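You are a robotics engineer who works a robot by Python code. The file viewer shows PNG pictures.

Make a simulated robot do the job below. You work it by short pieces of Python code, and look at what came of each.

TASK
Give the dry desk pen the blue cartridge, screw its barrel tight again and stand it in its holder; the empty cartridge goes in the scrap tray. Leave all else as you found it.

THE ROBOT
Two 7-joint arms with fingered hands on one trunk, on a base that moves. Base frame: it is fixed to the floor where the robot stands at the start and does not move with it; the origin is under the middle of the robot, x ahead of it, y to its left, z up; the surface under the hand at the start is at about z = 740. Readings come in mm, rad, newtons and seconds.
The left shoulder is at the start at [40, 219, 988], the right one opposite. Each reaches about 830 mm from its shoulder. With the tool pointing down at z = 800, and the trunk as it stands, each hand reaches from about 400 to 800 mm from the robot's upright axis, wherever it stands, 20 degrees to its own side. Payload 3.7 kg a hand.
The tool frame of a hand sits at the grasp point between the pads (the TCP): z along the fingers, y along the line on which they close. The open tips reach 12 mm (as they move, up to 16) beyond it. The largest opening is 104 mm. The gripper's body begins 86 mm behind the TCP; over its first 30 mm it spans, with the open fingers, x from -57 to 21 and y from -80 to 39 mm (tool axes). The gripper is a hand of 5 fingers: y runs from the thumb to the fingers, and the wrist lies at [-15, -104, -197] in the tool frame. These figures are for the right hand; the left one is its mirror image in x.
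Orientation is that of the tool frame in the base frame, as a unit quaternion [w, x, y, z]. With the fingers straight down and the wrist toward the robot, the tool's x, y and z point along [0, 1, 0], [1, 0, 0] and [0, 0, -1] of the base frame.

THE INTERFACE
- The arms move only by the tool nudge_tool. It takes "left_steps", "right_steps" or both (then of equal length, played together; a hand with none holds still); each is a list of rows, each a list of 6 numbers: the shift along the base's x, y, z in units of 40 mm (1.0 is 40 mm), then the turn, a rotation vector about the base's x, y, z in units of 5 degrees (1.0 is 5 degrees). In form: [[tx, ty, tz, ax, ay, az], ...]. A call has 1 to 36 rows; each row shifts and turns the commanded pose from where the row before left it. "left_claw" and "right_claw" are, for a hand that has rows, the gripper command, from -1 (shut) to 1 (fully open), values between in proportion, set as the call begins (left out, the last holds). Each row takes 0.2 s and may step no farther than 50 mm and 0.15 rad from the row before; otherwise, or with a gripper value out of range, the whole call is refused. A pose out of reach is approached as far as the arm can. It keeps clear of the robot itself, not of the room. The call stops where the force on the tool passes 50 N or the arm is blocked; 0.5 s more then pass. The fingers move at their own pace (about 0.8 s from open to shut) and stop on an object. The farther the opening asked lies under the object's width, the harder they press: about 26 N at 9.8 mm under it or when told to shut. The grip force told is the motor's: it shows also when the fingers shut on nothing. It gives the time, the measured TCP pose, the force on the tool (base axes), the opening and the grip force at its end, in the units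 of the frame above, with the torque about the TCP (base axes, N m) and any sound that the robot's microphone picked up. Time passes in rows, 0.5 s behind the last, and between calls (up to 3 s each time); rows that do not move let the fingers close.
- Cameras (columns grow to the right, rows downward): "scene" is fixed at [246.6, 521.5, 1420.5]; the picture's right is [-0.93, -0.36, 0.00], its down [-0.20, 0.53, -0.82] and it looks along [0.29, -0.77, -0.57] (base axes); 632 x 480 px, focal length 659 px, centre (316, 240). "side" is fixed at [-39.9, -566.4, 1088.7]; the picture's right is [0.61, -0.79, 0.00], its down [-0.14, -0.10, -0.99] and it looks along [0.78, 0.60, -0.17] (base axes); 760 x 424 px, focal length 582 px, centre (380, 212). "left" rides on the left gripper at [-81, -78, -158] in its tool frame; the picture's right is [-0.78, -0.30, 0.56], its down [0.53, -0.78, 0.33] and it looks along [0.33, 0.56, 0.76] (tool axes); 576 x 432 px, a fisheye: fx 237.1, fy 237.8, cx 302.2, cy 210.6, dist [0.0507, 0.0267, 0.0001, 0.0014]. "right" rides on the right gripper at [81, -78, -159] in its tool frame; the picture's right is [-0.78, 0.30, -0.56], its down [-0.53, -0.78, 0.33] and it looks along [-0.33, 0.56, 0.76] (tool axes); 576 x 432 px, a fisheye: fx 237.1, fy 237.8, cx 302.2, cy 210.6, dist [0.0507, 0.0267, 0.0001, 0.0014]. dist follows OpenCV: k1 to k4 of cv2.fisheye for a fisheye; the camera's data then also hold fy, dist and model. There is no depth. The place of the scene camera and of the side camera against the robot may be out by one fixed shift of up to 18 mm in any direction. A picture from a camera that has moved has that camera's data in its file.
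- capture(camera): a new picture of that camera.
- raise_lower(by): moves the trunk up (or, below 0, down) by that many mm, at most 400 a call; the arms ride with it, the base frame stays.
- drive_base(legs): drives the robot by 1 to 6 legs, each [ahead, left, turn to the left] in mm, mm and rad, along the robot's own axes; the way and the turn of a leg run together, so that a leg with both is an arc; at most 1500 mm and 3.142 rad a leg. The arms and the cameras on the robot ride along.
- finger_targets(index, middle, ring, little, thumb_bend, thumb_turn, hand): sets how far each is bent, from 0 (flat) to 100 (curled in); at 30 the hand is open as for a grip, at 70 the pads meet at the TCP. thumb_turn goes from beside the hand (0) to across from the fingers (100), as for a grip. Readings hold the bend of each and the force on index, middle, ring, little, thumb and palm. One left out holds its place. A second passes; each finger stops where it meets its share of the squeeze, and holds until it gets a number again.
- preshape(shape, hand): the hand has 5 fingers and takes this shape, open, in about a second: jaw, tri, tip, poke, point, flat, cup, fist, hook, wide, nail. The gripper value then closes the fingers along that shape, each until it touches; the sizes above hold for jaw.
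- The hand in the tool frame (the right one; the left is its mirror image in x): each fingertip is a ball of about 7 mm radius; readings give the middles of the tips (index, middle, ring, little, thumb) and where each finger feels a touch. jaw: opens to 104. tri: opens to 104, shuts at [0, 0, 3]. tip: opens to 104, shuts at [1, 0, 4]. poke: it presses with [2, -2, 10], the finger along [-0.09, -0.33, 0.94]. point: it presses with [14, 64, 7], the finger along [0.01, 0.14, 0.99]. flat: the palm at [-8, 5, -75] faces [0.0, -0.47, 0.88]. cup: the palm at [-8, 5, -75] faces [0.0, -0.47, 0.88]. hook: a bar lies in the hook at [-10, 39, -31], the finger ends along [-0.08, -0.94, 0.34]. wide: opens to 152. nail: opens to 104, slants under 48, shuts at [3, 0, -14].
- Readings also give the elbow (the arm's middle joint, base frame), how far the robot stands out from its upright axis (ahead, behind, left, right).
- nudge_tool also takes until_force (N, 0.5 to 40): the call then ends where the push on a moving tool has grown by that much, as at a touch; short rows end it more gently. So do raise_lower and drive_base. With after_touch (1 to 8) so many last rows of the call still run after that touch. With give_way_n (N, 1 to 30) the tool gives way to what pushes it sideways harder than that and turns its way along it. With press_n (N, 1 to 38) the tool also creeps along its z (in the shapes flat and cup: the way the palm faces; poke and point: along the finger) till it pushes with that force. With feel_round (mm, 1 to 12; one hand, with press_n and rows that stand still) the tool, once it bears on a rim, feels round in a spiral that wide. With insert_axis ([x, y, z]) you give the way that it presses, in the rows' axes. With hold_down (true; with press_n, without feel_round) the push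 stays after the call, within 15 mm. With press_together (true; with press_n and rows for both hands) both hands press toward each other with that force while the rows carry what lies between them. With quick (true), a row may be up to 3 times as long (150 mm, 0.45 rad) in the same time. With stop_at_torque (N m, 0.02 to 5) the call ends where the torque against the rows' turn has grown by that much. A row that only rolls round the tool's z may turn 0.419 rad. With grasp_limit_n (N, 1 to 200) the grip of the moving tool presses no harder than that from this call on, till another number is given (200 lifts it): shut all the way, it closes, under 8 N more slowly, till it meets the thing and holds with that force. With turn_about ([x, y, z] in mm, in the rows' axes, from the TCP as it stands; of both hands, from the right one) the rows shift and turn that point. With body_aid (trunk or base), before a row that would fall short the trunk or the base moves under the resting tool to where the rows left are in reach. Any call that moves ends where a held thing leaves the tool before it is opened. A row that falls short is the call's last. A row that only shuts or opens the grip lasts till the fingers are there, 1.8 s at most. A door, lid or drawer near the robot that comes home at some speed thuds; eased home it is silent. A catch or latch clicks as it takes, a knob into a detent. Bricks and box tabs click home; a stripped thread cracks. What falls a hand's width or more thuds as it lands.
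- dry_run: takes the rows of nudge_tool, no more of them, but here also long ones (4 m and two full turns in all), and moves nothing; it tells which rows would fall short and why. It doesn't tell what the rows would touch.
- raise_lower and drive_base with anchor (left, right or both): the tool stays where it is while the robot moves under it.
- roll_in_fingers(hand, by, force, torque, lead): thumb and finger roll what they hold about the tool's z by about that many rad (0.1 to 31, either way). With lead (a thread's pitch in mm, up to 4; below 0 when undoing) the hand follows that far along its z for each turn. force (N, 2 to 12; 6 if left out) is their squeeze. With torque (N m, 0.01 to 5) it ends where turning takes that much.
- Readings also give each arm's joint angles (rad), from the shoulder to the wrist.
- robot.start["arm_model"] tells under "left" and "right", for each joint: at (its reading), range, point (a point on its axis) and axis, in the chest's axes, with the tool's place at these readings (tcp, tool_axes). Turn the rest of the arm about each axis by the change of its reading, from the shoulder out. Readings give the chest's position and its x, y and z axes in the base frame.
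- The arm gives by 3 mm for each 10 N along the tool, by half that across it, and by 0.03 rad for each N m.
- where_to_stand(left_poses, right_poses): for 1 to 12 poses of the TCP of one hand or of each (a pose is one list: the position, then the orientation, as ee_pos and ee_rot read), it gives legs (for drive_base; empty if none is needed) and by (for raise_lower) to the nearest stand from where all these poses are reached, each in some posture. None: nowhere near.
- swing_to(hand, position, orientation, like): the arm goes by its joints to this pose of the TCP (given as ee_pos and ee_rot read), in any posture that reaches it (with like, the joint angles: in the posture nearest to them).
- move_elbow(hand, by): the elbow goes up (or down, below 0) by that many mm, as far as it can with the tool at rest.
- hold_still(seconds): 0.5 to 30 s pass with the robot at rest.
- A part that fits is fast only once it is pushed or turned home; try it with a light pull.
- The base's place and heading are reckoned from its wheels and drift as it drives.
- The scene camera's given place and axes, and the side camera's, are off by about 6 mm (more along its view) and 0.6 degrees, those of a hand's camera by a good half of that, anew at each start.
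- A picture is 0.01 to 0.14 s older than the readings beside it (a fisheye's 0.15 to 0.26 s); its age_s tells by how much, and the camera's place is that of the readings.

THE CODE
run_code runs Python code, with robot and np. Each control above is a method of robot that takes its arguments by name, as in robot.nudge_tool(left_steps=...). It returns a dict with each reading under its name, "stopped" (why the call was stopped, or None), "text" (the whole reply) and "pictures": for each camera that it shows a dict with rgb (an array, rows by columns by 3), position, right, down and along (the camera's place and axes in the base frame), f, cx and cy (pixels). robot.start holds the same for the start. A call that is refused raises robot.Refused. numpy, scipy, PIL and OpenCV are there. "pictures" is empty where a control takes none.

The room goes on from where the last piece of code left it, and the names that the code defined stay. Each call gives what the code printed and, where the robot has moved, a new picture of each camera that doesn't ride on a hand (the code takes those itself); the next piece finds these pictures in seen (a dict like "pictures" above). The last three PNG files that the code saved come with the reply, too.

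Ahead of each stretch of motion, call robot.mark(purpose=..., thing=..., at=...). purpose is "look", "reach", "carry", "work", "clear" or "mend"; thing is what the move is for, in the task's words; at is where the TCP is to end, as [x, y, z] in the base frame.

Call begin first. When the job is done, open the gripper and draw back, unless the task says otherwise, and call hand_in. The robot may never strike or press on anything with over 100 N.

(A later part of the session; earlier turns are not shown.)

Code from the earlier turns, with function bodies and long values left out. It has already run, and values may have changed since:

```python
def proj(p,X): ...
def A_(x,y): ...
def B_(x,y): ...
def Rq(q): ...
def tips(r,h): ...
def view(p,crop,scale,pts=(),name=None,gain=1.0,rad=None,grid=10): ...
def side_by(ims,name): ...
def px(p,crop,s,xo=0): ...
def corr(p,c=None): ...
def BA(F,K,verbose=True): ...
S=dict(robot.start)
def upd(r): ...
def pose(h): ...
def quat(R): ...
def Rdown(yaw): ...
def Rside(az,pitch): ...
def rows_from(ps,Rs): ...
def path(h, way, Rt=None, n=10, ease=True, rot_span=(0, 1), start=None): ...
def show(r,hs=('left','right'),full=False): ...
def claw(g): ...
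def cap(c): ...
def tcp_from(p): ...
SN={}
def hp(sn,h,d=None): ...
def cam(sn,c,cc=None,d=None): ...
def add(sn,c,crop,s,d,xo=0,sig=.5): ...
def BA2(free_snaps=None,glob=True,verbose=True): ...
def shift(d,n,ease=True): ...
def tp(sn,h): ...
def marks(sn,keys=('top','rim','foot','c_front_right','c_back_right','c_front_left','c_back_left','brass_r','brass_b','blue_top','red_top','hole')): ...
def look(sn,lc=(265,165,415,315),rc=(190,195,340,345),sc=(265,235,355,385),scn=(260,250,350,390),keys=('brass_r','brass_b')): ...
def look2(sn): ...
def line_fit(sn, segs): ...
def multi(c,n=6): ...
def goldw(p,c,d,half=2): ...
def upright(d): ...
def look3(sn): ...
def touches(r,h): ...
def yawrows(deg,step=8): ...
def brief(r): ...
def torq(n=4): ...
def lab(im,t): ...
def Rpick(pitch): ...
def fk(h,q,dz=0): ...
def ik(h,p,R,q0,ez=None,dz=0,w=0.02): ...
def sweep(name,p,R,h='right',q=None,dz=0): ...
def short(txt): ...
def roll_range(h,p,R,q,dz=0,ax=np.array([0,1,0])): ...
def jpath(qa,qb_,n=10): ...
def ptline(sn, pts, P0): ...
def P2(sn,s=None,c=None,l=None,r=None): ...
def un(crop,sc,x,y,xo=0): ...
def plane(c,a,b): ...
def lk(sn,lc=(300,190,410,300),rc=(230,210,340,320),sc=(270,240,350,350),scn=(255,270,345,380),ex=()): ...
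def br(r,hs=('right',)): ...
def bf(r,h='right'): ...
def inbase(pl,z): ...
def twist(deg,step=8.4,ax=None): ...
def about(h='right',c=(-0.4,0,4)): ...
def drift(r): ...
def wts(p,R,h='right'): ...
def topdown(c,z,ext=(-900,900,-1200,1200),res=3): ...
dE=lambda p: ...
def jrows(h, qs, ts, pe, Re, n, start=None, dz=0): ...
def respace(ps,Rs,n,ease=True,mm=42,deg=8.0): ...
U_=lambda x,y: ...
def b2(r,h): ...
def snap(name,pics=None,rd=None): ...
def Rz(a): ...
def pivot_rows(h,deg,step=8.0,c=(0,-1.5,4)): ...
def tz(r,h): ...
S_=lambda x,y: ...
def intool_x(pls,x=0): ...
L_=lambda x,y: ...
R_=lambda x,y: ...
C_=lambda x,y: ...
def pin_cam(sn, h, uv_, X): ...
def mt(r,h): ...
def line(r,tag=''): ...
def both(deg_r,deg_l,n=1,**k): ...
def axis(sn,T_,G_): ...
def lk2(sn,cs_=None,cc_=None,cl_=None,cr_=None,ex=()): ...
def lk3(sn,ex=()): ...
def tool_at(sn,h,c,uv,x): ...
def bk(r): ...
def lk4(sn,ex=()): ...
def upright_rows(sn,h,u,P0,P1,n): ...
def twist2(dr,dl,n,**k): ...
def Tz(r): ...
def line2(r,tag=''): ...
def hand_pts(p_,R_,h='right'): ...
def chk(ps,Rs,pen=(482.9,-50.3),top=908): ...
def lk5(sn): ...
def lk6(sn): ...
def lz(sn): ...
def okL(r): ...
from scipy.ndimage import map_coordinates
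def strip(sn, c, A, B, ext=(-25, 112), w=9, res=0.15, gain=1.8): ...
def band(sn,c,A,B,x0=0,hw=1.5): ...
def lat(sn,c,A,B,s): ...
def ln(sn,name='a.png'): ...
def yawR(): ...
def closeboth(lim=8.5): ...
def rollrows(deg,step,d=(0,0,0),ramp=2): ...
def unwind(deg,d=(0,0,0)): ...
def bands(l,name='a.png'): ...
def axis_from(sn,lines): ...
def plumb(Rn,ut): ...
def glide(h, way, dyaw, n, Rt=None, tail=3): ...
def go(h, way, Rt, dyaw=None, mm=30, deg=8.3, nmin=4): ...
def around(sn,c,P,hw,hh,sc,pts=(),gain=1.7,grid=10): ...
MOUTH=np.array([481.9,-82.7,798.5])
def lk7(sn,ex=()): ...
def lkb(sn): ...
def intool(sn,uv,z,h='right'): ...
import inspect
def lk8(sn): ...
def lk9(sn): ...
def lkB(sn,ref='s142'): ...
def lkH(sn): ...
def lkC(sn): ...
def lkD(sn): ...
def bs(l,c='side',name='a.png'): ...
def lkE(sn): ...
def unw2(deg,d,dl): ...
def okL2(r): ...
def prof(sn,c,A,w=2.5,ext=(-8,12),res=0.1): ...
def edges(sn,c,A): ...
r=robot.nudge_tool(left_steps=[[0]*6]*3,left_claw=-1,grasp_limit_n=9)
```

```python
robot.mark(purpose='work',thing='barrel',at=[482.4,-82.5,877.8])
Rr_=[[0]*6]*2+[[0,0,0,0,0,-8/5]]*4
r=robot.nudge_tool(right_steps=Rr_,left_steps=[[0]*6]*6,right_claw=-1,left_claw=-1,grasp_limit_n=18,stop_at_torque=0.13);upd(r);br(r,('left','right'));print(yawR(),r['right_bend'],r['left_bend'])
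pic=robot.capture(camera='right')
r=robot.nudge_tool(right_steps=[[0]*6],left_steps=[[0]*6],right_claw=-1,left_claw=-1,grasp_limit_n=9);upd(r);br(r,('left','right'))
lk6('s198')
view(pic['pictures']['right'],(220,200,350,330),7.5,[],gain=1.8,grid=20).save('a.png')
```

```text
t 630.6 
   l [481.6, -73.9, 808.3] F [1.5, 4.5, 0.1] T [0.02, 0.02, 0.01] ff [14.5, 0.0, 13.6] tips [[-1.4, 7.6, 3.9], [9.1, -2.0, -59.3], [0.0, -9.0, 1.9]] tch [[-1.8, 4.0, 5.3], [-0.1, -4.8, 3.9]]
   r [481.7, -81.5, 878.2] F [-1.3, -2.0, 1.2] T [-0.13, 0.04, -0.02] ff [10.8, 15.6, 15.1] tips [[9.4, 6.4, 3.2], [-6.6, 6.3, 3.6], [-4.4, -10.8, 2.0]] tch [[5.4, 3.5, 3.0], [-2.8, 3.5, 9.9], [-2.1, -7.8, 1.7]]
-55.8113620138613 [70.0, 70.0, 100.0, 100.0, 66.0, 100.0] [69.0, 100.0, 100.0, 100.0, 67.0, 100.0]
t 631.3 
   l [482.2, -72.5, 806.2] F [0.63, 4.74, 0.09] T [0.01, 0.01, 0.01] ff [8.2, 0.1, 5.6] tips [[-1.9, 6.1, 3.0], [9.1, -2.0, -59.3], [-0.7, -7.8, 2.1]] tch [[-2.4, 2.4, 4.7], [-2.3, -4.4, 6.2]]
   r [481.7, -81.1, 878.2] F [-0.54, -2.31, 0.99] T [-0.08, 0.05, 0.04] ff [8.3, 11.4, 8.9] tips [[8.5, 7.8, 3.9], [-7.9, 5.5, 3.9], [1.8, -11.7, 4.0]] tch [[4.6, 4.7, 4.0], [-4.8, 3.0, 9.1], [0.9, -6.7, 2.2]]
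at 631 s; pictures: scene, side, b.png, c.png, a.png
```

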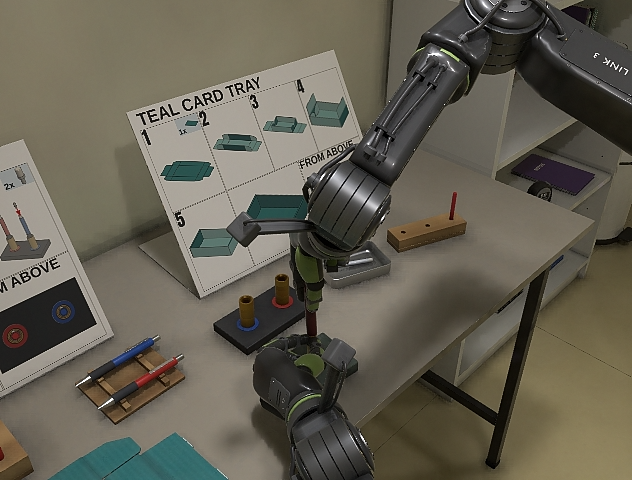

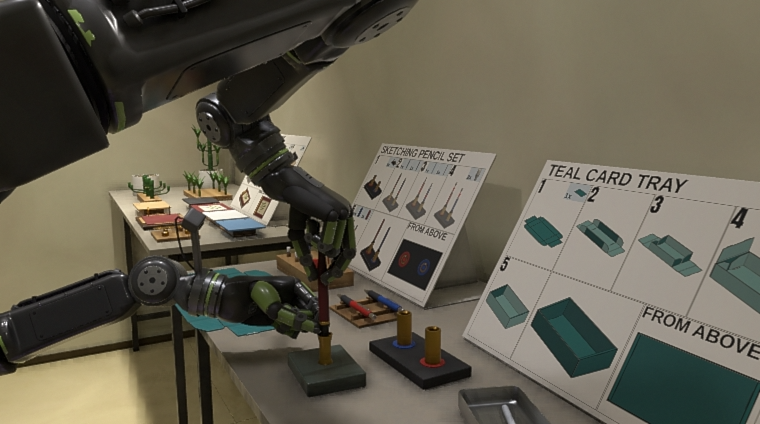

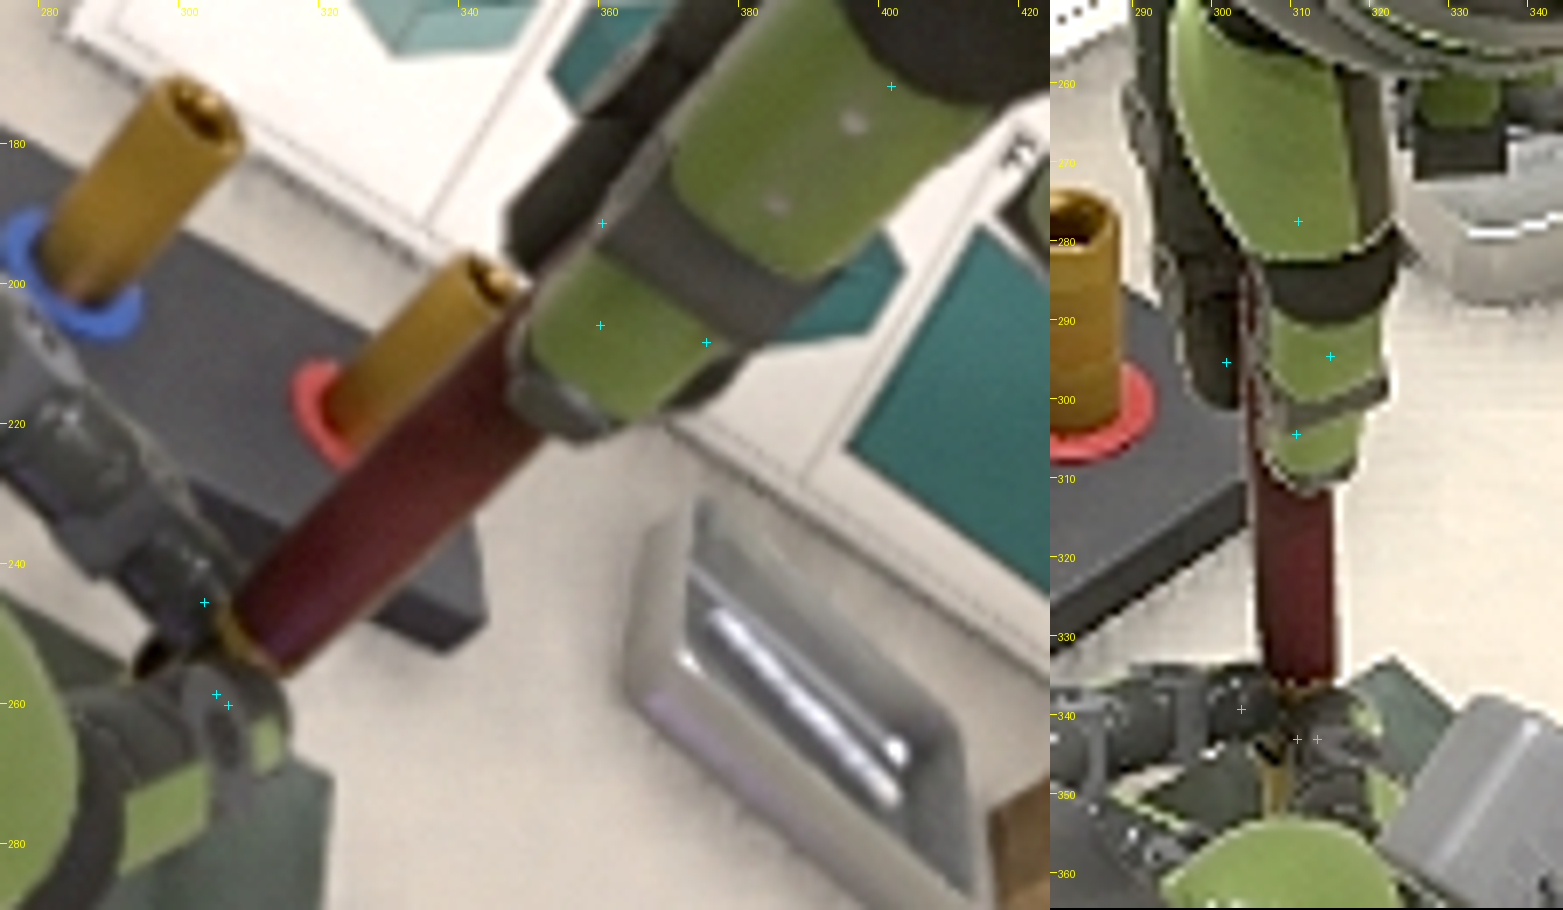

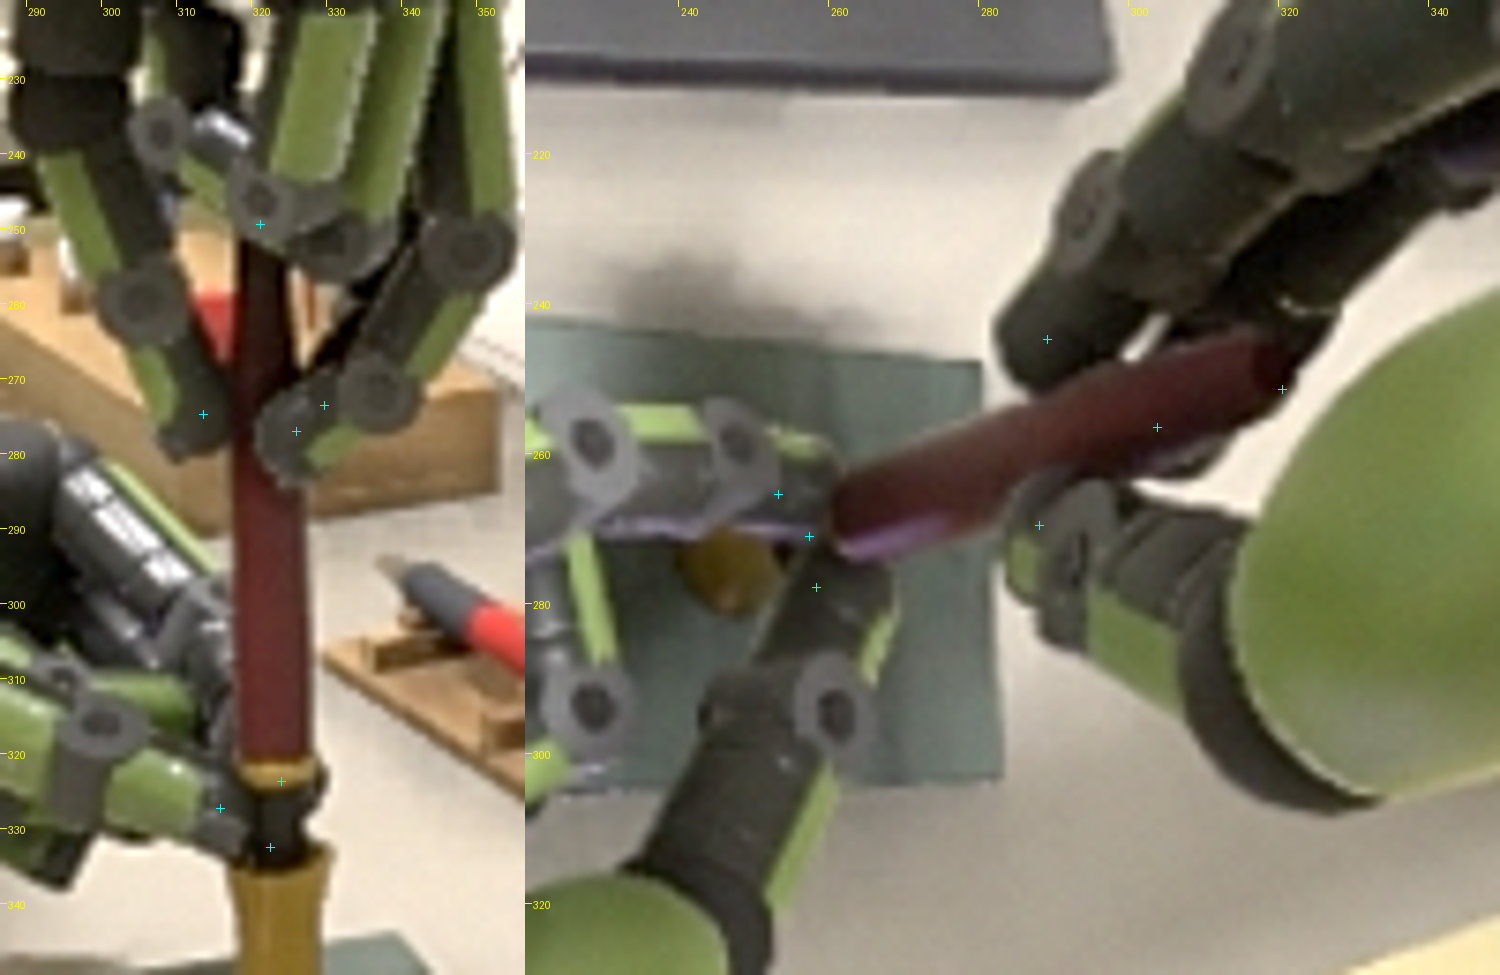

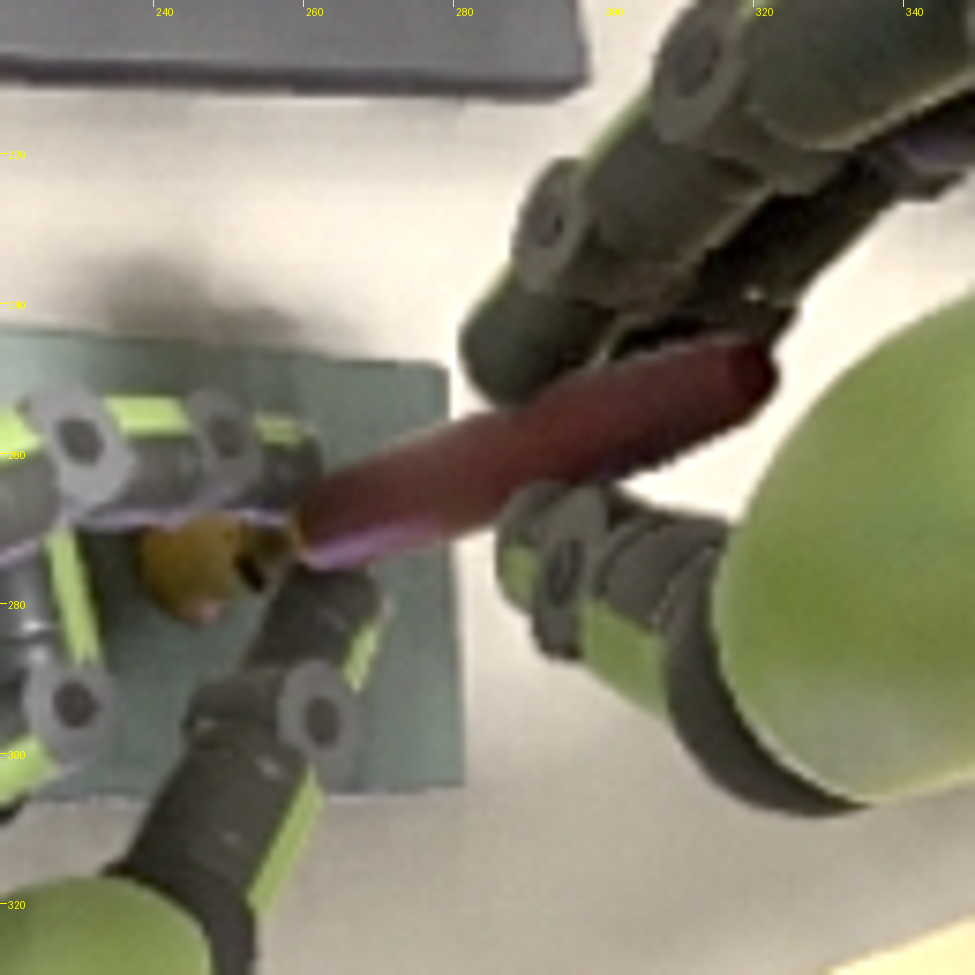

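```python
robot.mark(purpose='mend',thing='pen section',at=[481,-77,807.5])
r=robot.nudge_tool(left_steps=[[0]*6],right_steps=[[0]*6],left_claw=claw(16),right_claw=claw(22));upd(r);br(r,('left','right'))
lk6('s199')
```

```text
t 633.5 
   l [482.4, -72.3, 805.8] F [0.29, 0.5, -0.21] T [0.04, 0.02, 0.0] ff [0.0, 0.0, 0.1] tips [[-0.6, 15.1, 4.2], [8.3, -3.4, -46.7], [0.2, -15.3, 3.4]] tch []
   r [480.5, -82.7, 876.8] F [-0.03, -0.43, 0.32] T [0.02, 0.02, 0.02] ff [0.0, 0.1, 0.0] tips [[9.3, 17.5, 4.5], [-8.1, 18.2, 3.9], [0.3, -18.9, 3.0]] tch []
at 634 s; pictures: scene, side, b.png, c.png
```

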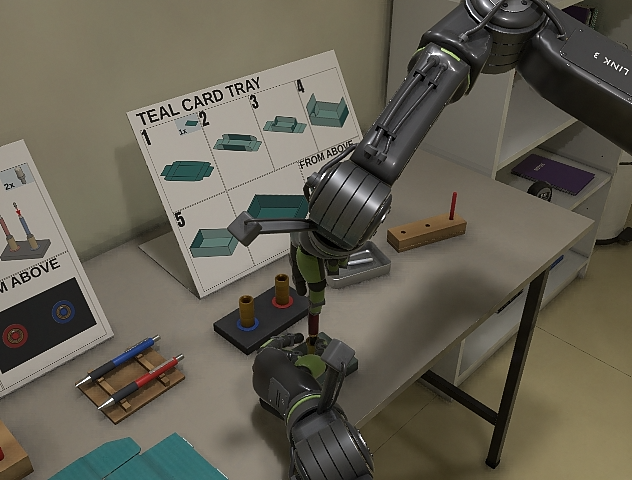

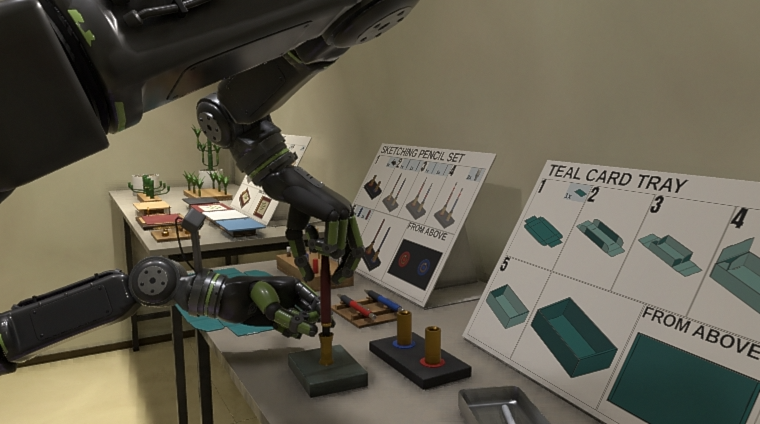

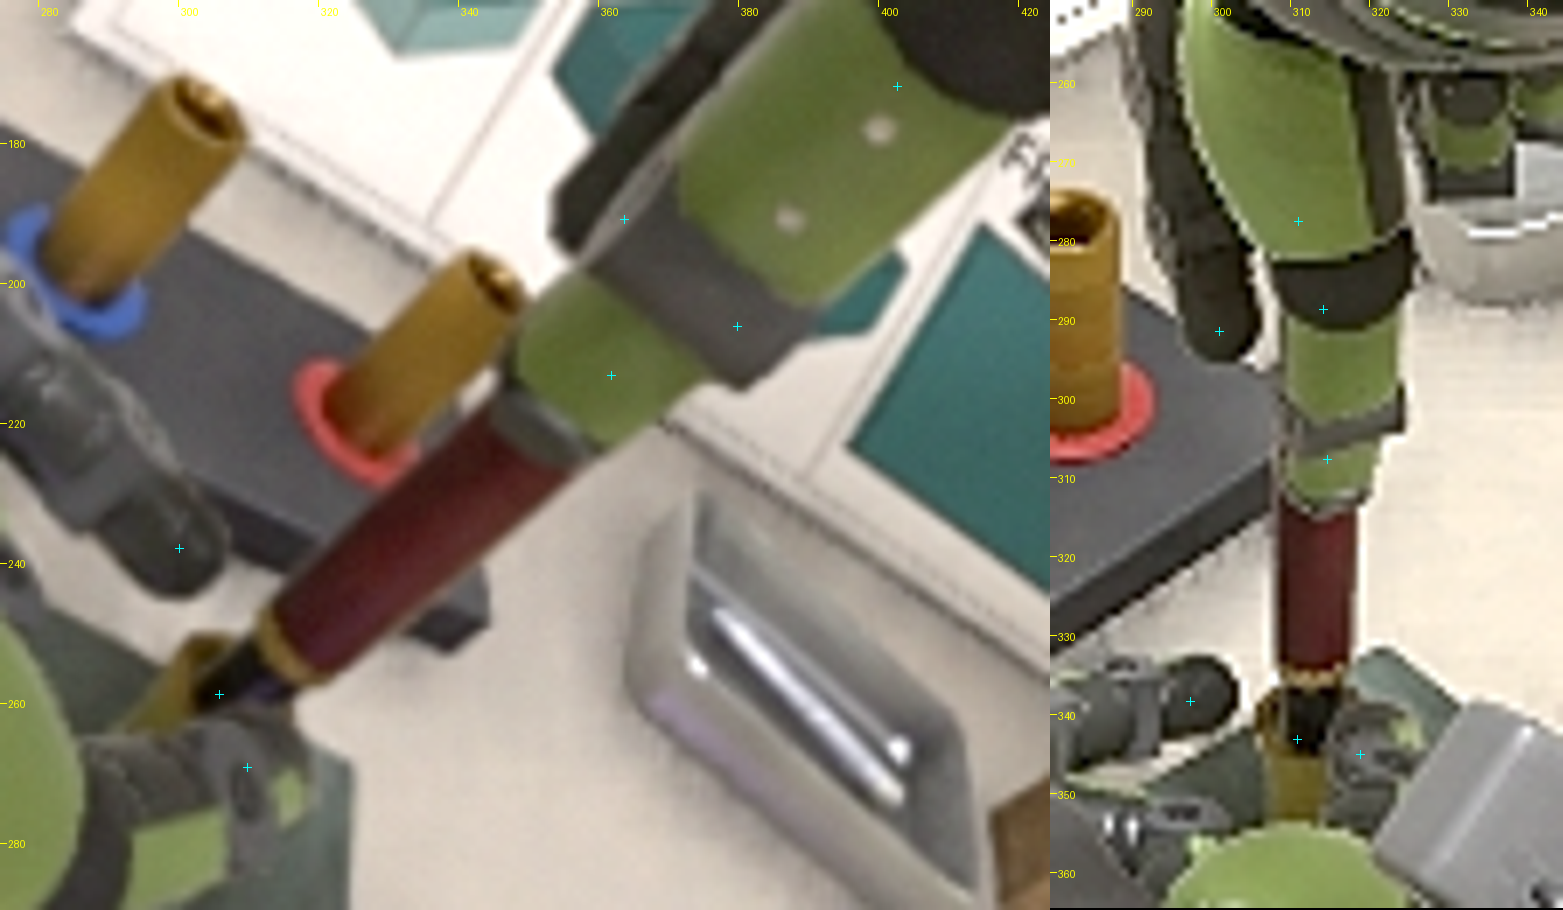

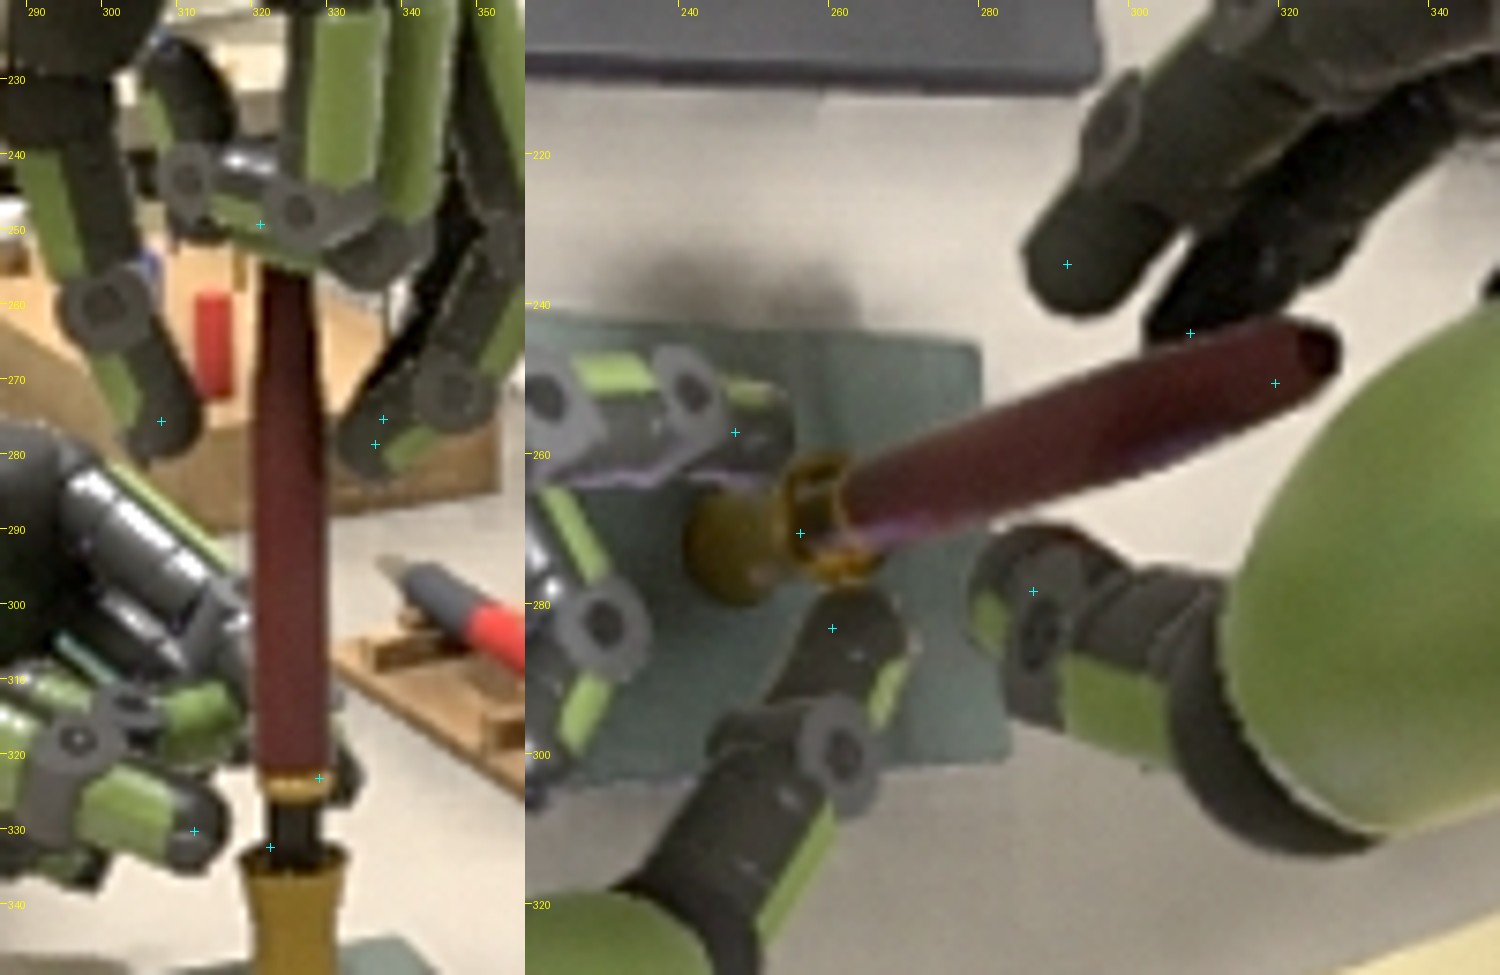

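```python
def ring(sn,s,c): return P2(sn,s=s,c=c)
side_by([view(cam(k,c),b,22,[],gain=1.8,grid=5) for k in('s194','s199') for c,b in(('side',(314,314,336,342)),('scene',(302,326,324,354)))],'a.png')
print(Rside, type(Rside));
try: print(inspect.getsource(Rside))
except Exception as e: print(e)
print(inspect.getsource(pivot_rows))
for k in ['s99','s100','s104','s110','s112']:
    print(k,SN[k]['pose']['right'][1].as_matrix().round(2).tolist(),SN[k]['pose']['left'][1].as_matrix().round(2).tolist(),[x for x in SN[k] if x not in('pics','pose')])
```

```text
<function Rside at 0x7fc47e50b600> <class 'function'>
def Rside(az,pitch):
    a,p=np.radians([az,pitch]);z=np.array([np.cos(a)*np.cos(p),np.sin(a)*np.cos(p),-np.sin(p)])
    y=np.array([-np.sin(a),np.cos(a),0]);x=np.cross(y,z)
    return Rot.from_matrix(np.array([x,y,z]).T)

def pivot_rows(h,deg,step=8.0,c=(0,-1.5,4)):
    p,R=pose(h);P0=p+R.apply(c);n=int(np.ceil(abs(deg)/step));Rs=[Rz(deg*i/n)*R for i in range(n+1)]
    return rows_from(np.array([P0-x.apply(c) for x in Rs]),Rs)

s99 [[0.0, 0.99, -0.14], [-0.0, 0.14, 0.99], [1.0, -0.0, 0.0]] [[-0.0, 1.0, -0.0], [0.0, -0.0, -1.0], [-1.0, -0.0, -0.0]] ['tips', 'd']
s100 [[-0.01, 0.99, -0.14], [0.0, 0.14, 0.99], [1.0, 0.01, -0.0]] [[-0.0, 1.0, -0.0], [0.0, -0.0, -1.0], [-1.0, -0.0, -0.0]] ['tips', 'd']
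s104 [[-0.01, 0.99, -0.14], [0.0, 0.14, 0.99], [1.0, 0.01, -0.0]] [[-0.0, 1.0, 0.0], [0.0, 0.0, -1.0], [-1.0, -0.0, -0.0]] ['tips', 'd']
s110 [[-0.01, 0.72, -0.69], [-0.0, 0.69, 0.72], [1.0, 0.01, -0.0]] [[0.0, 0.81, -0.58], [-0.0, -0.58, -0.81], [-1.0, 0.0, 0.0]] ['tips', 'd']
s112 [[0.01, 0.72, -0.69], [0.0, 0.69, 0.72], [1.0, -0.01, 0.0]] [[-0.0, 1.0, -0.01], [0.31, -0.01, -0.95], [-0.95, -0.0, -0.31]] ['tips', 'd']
at 634 s; pictures: a.png
```

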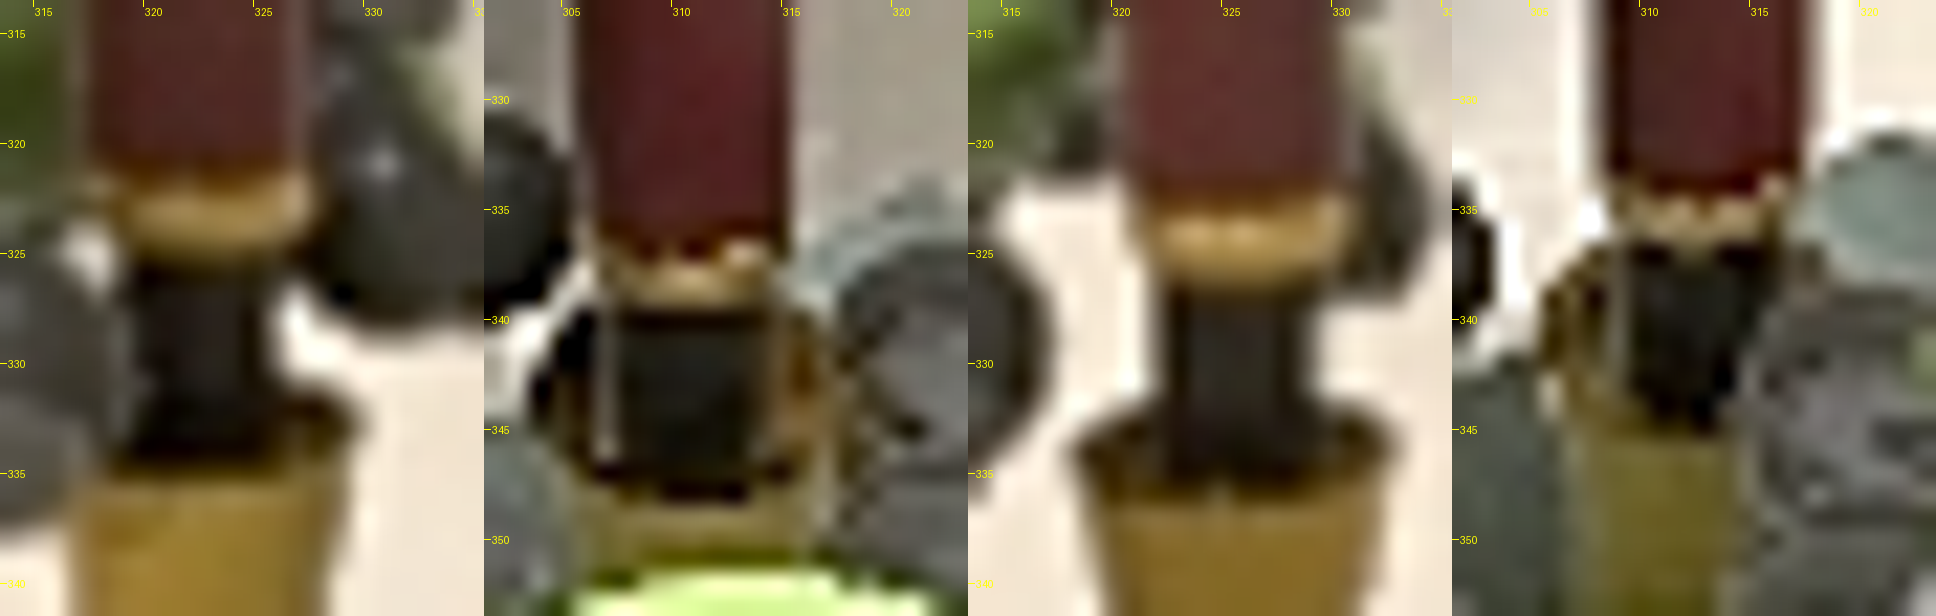

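```python
a=P2('s194',s=(322.6,323.5),c=(310.8,338.2));b=P2('s199',s=(325.7,324.5),c=(312.8,335.2));print(a,b,b[0]-a[0])
dP=(b[0]-a[0])*[1,1,0];MOUTH0=MOUTH.copy()
print(pose('left')[0],pose('right')[0],yawR())
for k in ['s185','s186','s187','s188','s194','s197a','s197','s199']: print(k,SN[k]['pose']['left'][0])
print(S['left_joint angles'] if 'left_joint angles' in S else list(S)[:10])
```

```text
(array([482.1, -81.5, 809.4]), [1.1, 1.1]) (array([481.6, -87.5, 809.7]), [1.1, 1.1]) [-0.5 -6.   0.3]
[482.4 -72.3 805.8] [480.5 -82.7 876.8] -55.702428295595766
s185 [480.4 -77.9 807.6]
s186 [480.6 -77.8 807.4]
s187 [479.9 -76.6 806.8]
s188 [479.9 -76.9 807.2]
s194 [480.1 -78.2 806.2]
s197a [480.9 -76.7 807.5]
s197 [481.2 -76.7 807.3]
s199 [482.4 -72.3 805.8]
[0.316, 0.258, -0.609, 1.792, 0.78, -0.609, 1.005]
at 634 s; pictures: none, as the robot has not moved
```

```python
MOUTH=MOUTH0+dP
robot.mark(purpose='reach',thing='barrel',at=[480.3,-87.6,877.5])
Rr_=rollrows(100,15,(-0.7,-5.3,0.3));n=len(Rr_);print(n)
Ll=shift([-2.3,-10.8,1.3],3)+[[0]*6]*(n-3)
r=robot.nudge_tool(right_steps=Rr_,left_steps=Ll,right_claw=claw(24),left_claw=claw(16));upd(r);br(r,('left','right'));print(yawR())
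lk6('s200')
side_by([view(cam(k,c),b,15,[],gain=1.8,grid=5) for k in('s188','s194','s200') for c,b in(('side',(305,312,340,342)),)],'a.png')
```

```text
8
t 635.6 
   l [478.9, -84.8, 809.2] F [-0.1, 0.4, -0.3] T [-0.02, 0.03, -0.05] ff [0.0, 0.1, 0.0] tips [[-0.6, 15.1, 4.2], [8.3, -3.4, -46.7], [0.2, -15.3, 3.4]] tch []
   r [479.6, -88.0, 876.8] F [0.0, -0.8, -1.0] T [-0.02, 0.0, 0.01] ff [0.0, 0.1, 0.0] tips [[9.0, 19.6, 3.6], [-9.7, 18.4, 3.5], [-0.9, -19.7, 2.9]] tch []
44.09943850762951
at 636 s; pictures: scene, side, b.png, c.png, a.png
```

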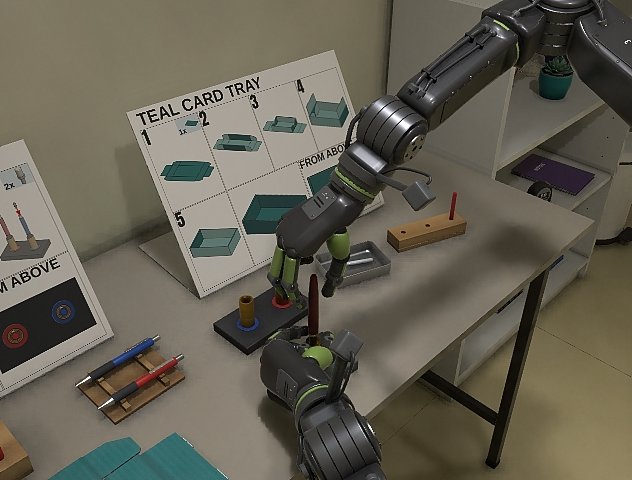

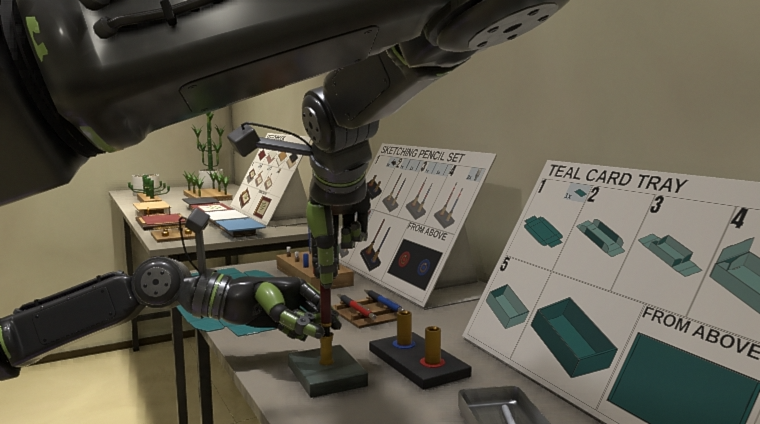

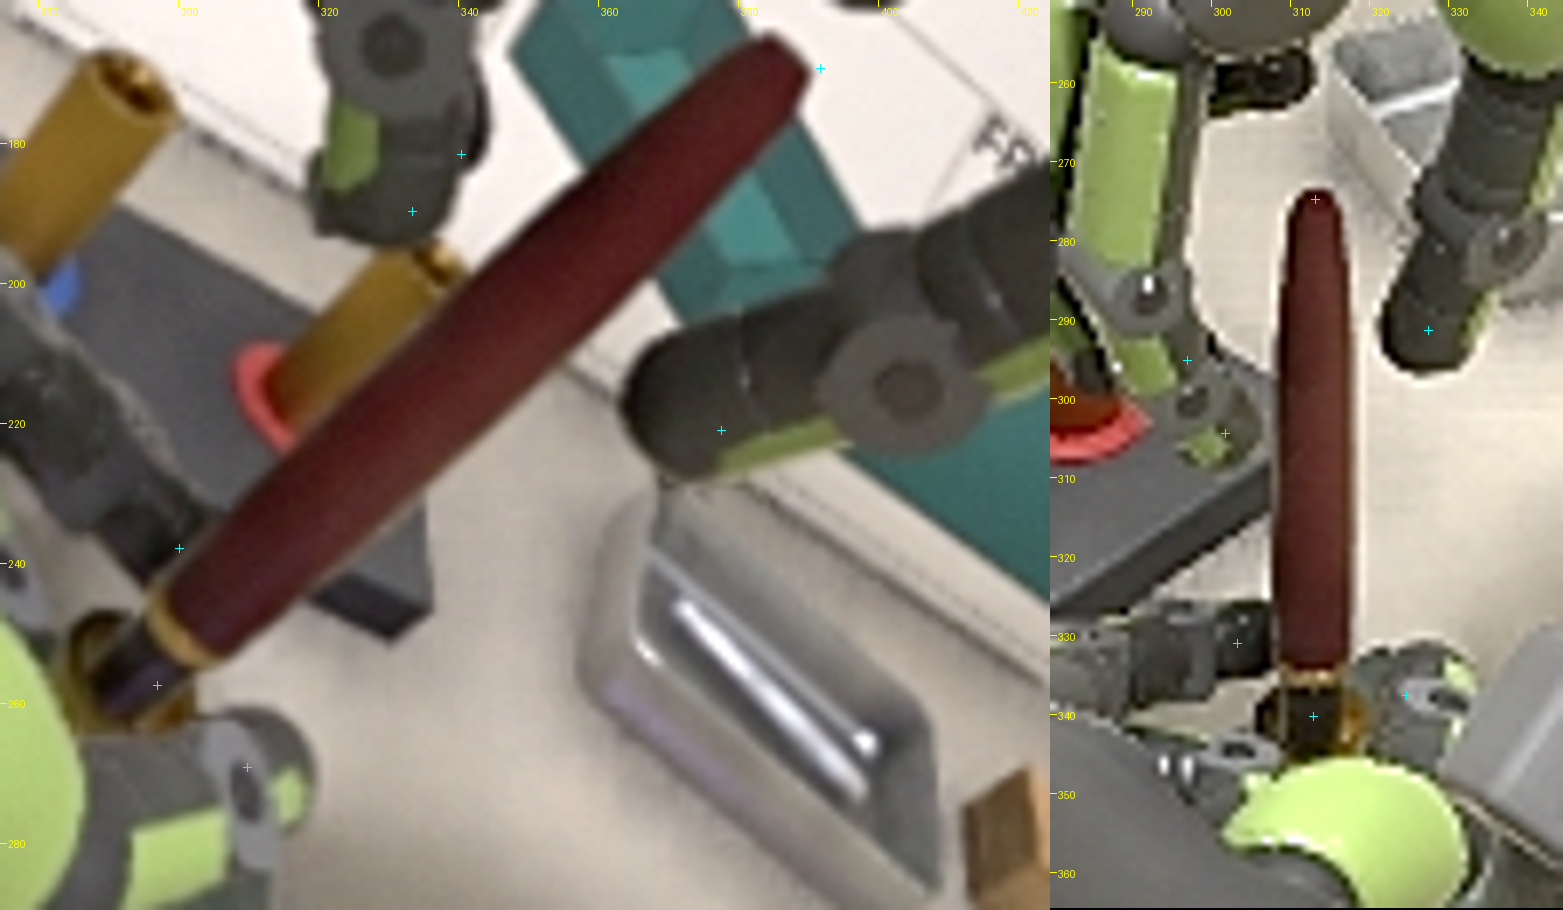

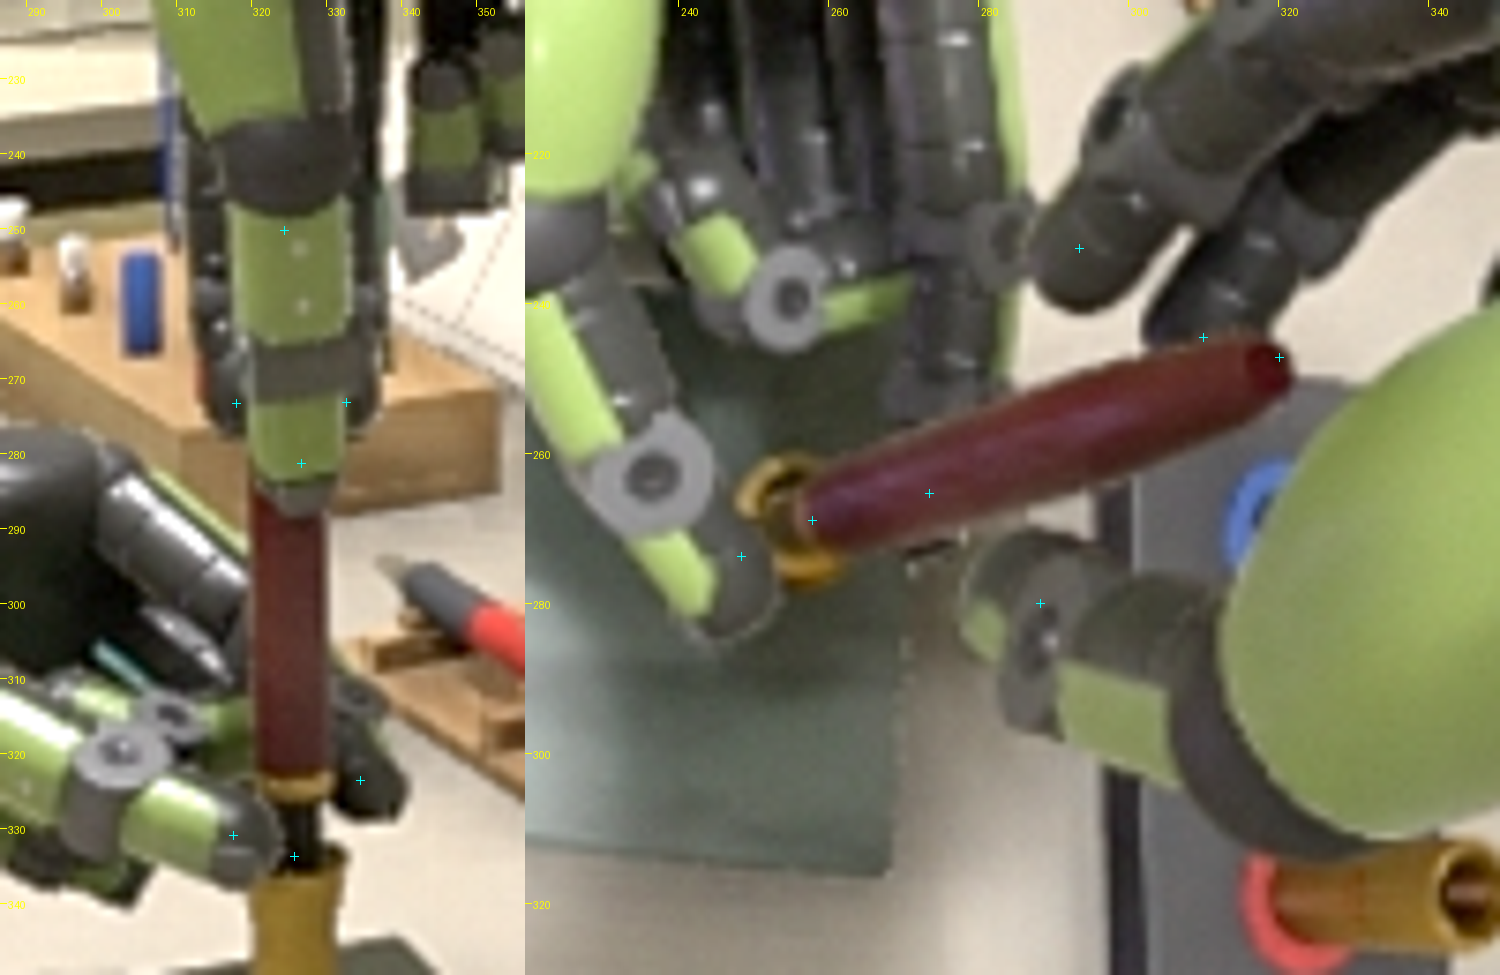

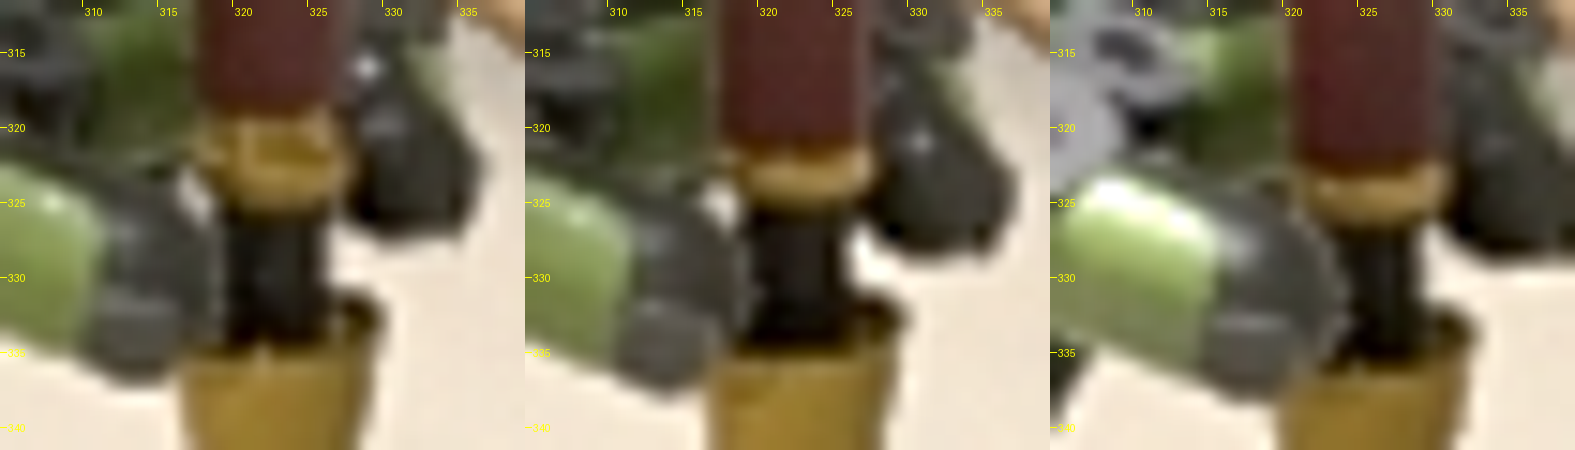

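```python
r=robot.nudge_tool(right_steps=shift([-1.2,1.4,0],1),left_steps=shift([0.4,3.0,-0.8],1));upd(r);br(r,('left','right'))
snap('s201a')
side_by([view(cam(k,c),b,12,[],gain=1.8,grid=5) for k in('s188','s194','s201a') for c,b in(('side',(305,312,342,342)),)],'a.png')
side_by([view(cam(k,c),b,11,[],gain=1.8,grid=5) for k in('s188','s194','s201a') for c,b in(('left',(285,228,325,275)),)],'b.png')
```

```text
t 636.2 
   l [478.6, -83.6, 808.2] F [-0.6, -0.4, -1.0] T [-0.03, 0.0, 0.02] ff [0.1, 0.0, 0.0] tips [[-0.6, 15.1, 4.2], [8.3, -3.4, -46.7], [0.2, -15.3, 3.4]] tch []
   r [478.7, -86.3, 877.4] F [-0.7, 0.6, -0.1] T [0.0, 0.01, 0.0] ff [0.0, 0.0, 0.0] tips [[9.0, 19.6, 3.6], [-9.7, 18.4, 3.5], [-0.9, -19.7, 2.9]] tch []
at 636 s; pictures: scene, side, a.png, b.png
```

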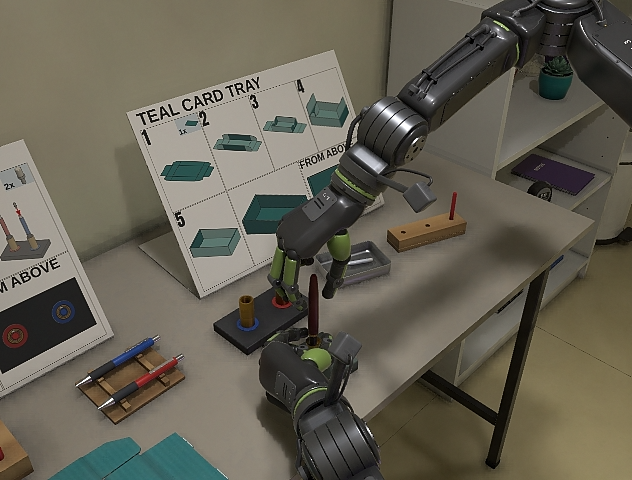

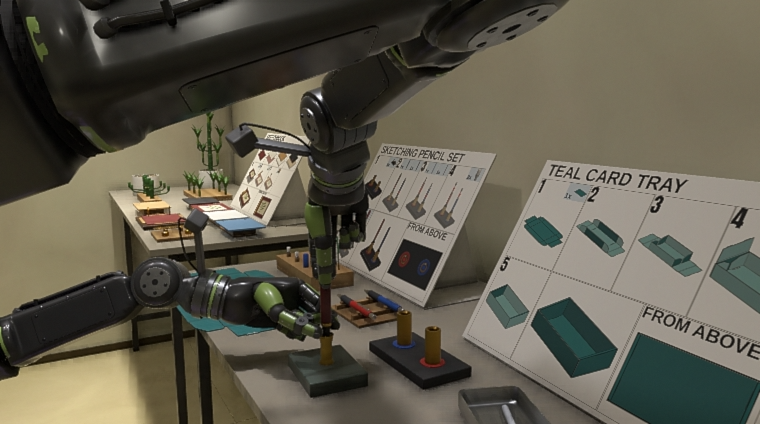

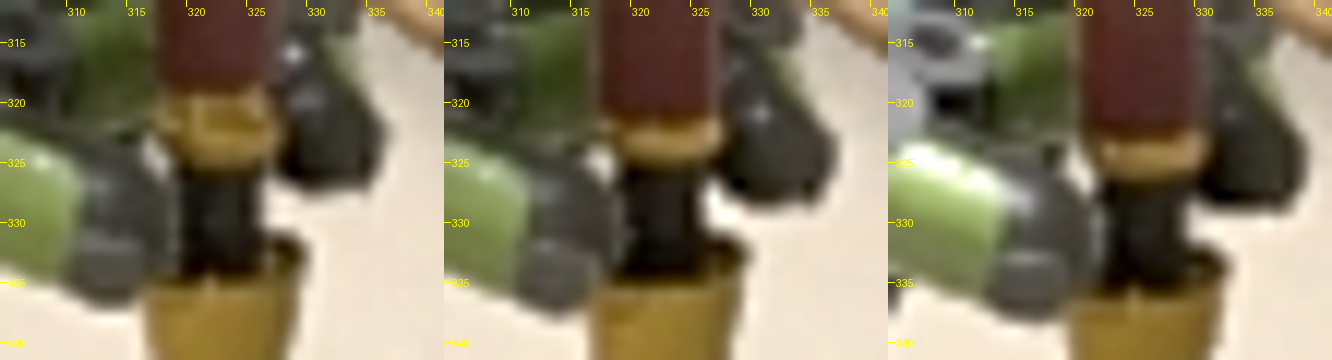

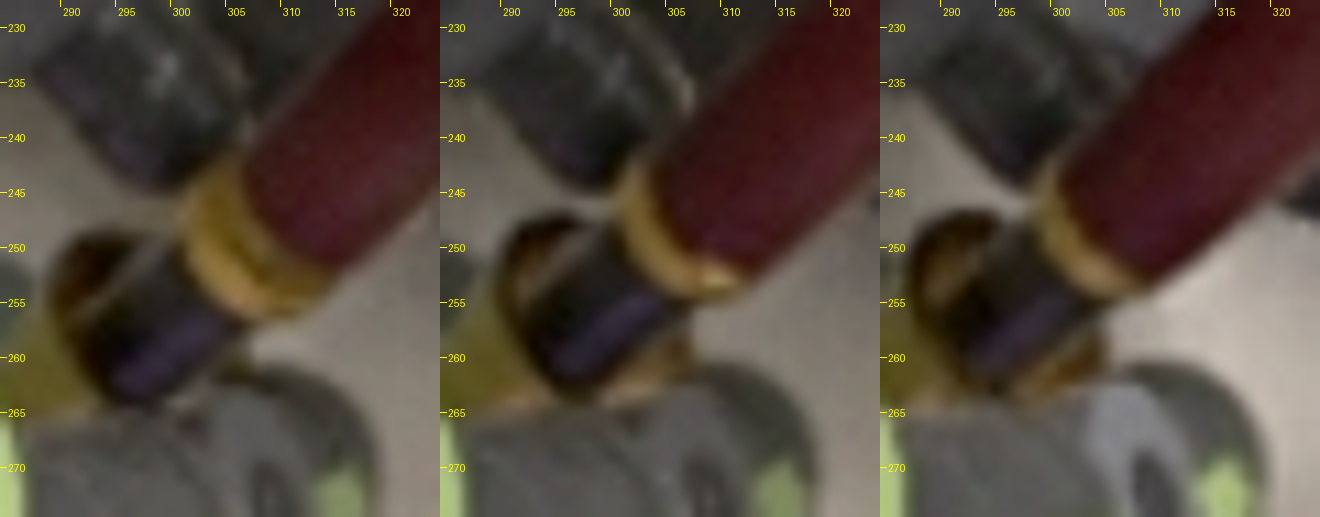

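```python
r=robot.nudge_tool(left_steps=shift([1.0,0.8,0],1));upd(r)
r=closeboth(10)
lk6('s201')
```

```text
t 639.0 
   l [478.8, -82.5, 808.6] F [0.25, -0.08, 0.05] T [-0.02, 0.03, 0.03] ff [5.1, 0.1, 4.7] tips [[-0.9, 11.3, 3.3], [7.9, -3.5, -55.9], [-0.3, -10.9, 3.5]] tch [[-0.8, 6.3, 4.5], [-1.1, -5.5, 3.2]]
   r [478.8, -86.6, 877.3] F [-0.18, 0.44, 0.49] T [0.0, -0.04, -0.03] ff [5.9, 2.0, 7.3] tips [[8.9, 9.7, 4.7], [-8.9, 6.0, 2.9], [-0.6, -10.2, 3.4]] tch [[7.0, 5.8, 5.0], [-4.4, 3.8, 2.5], [1.0, -5.4, 2.7]]
at 639 s; pictures: scene, side, b.png, c.png
```

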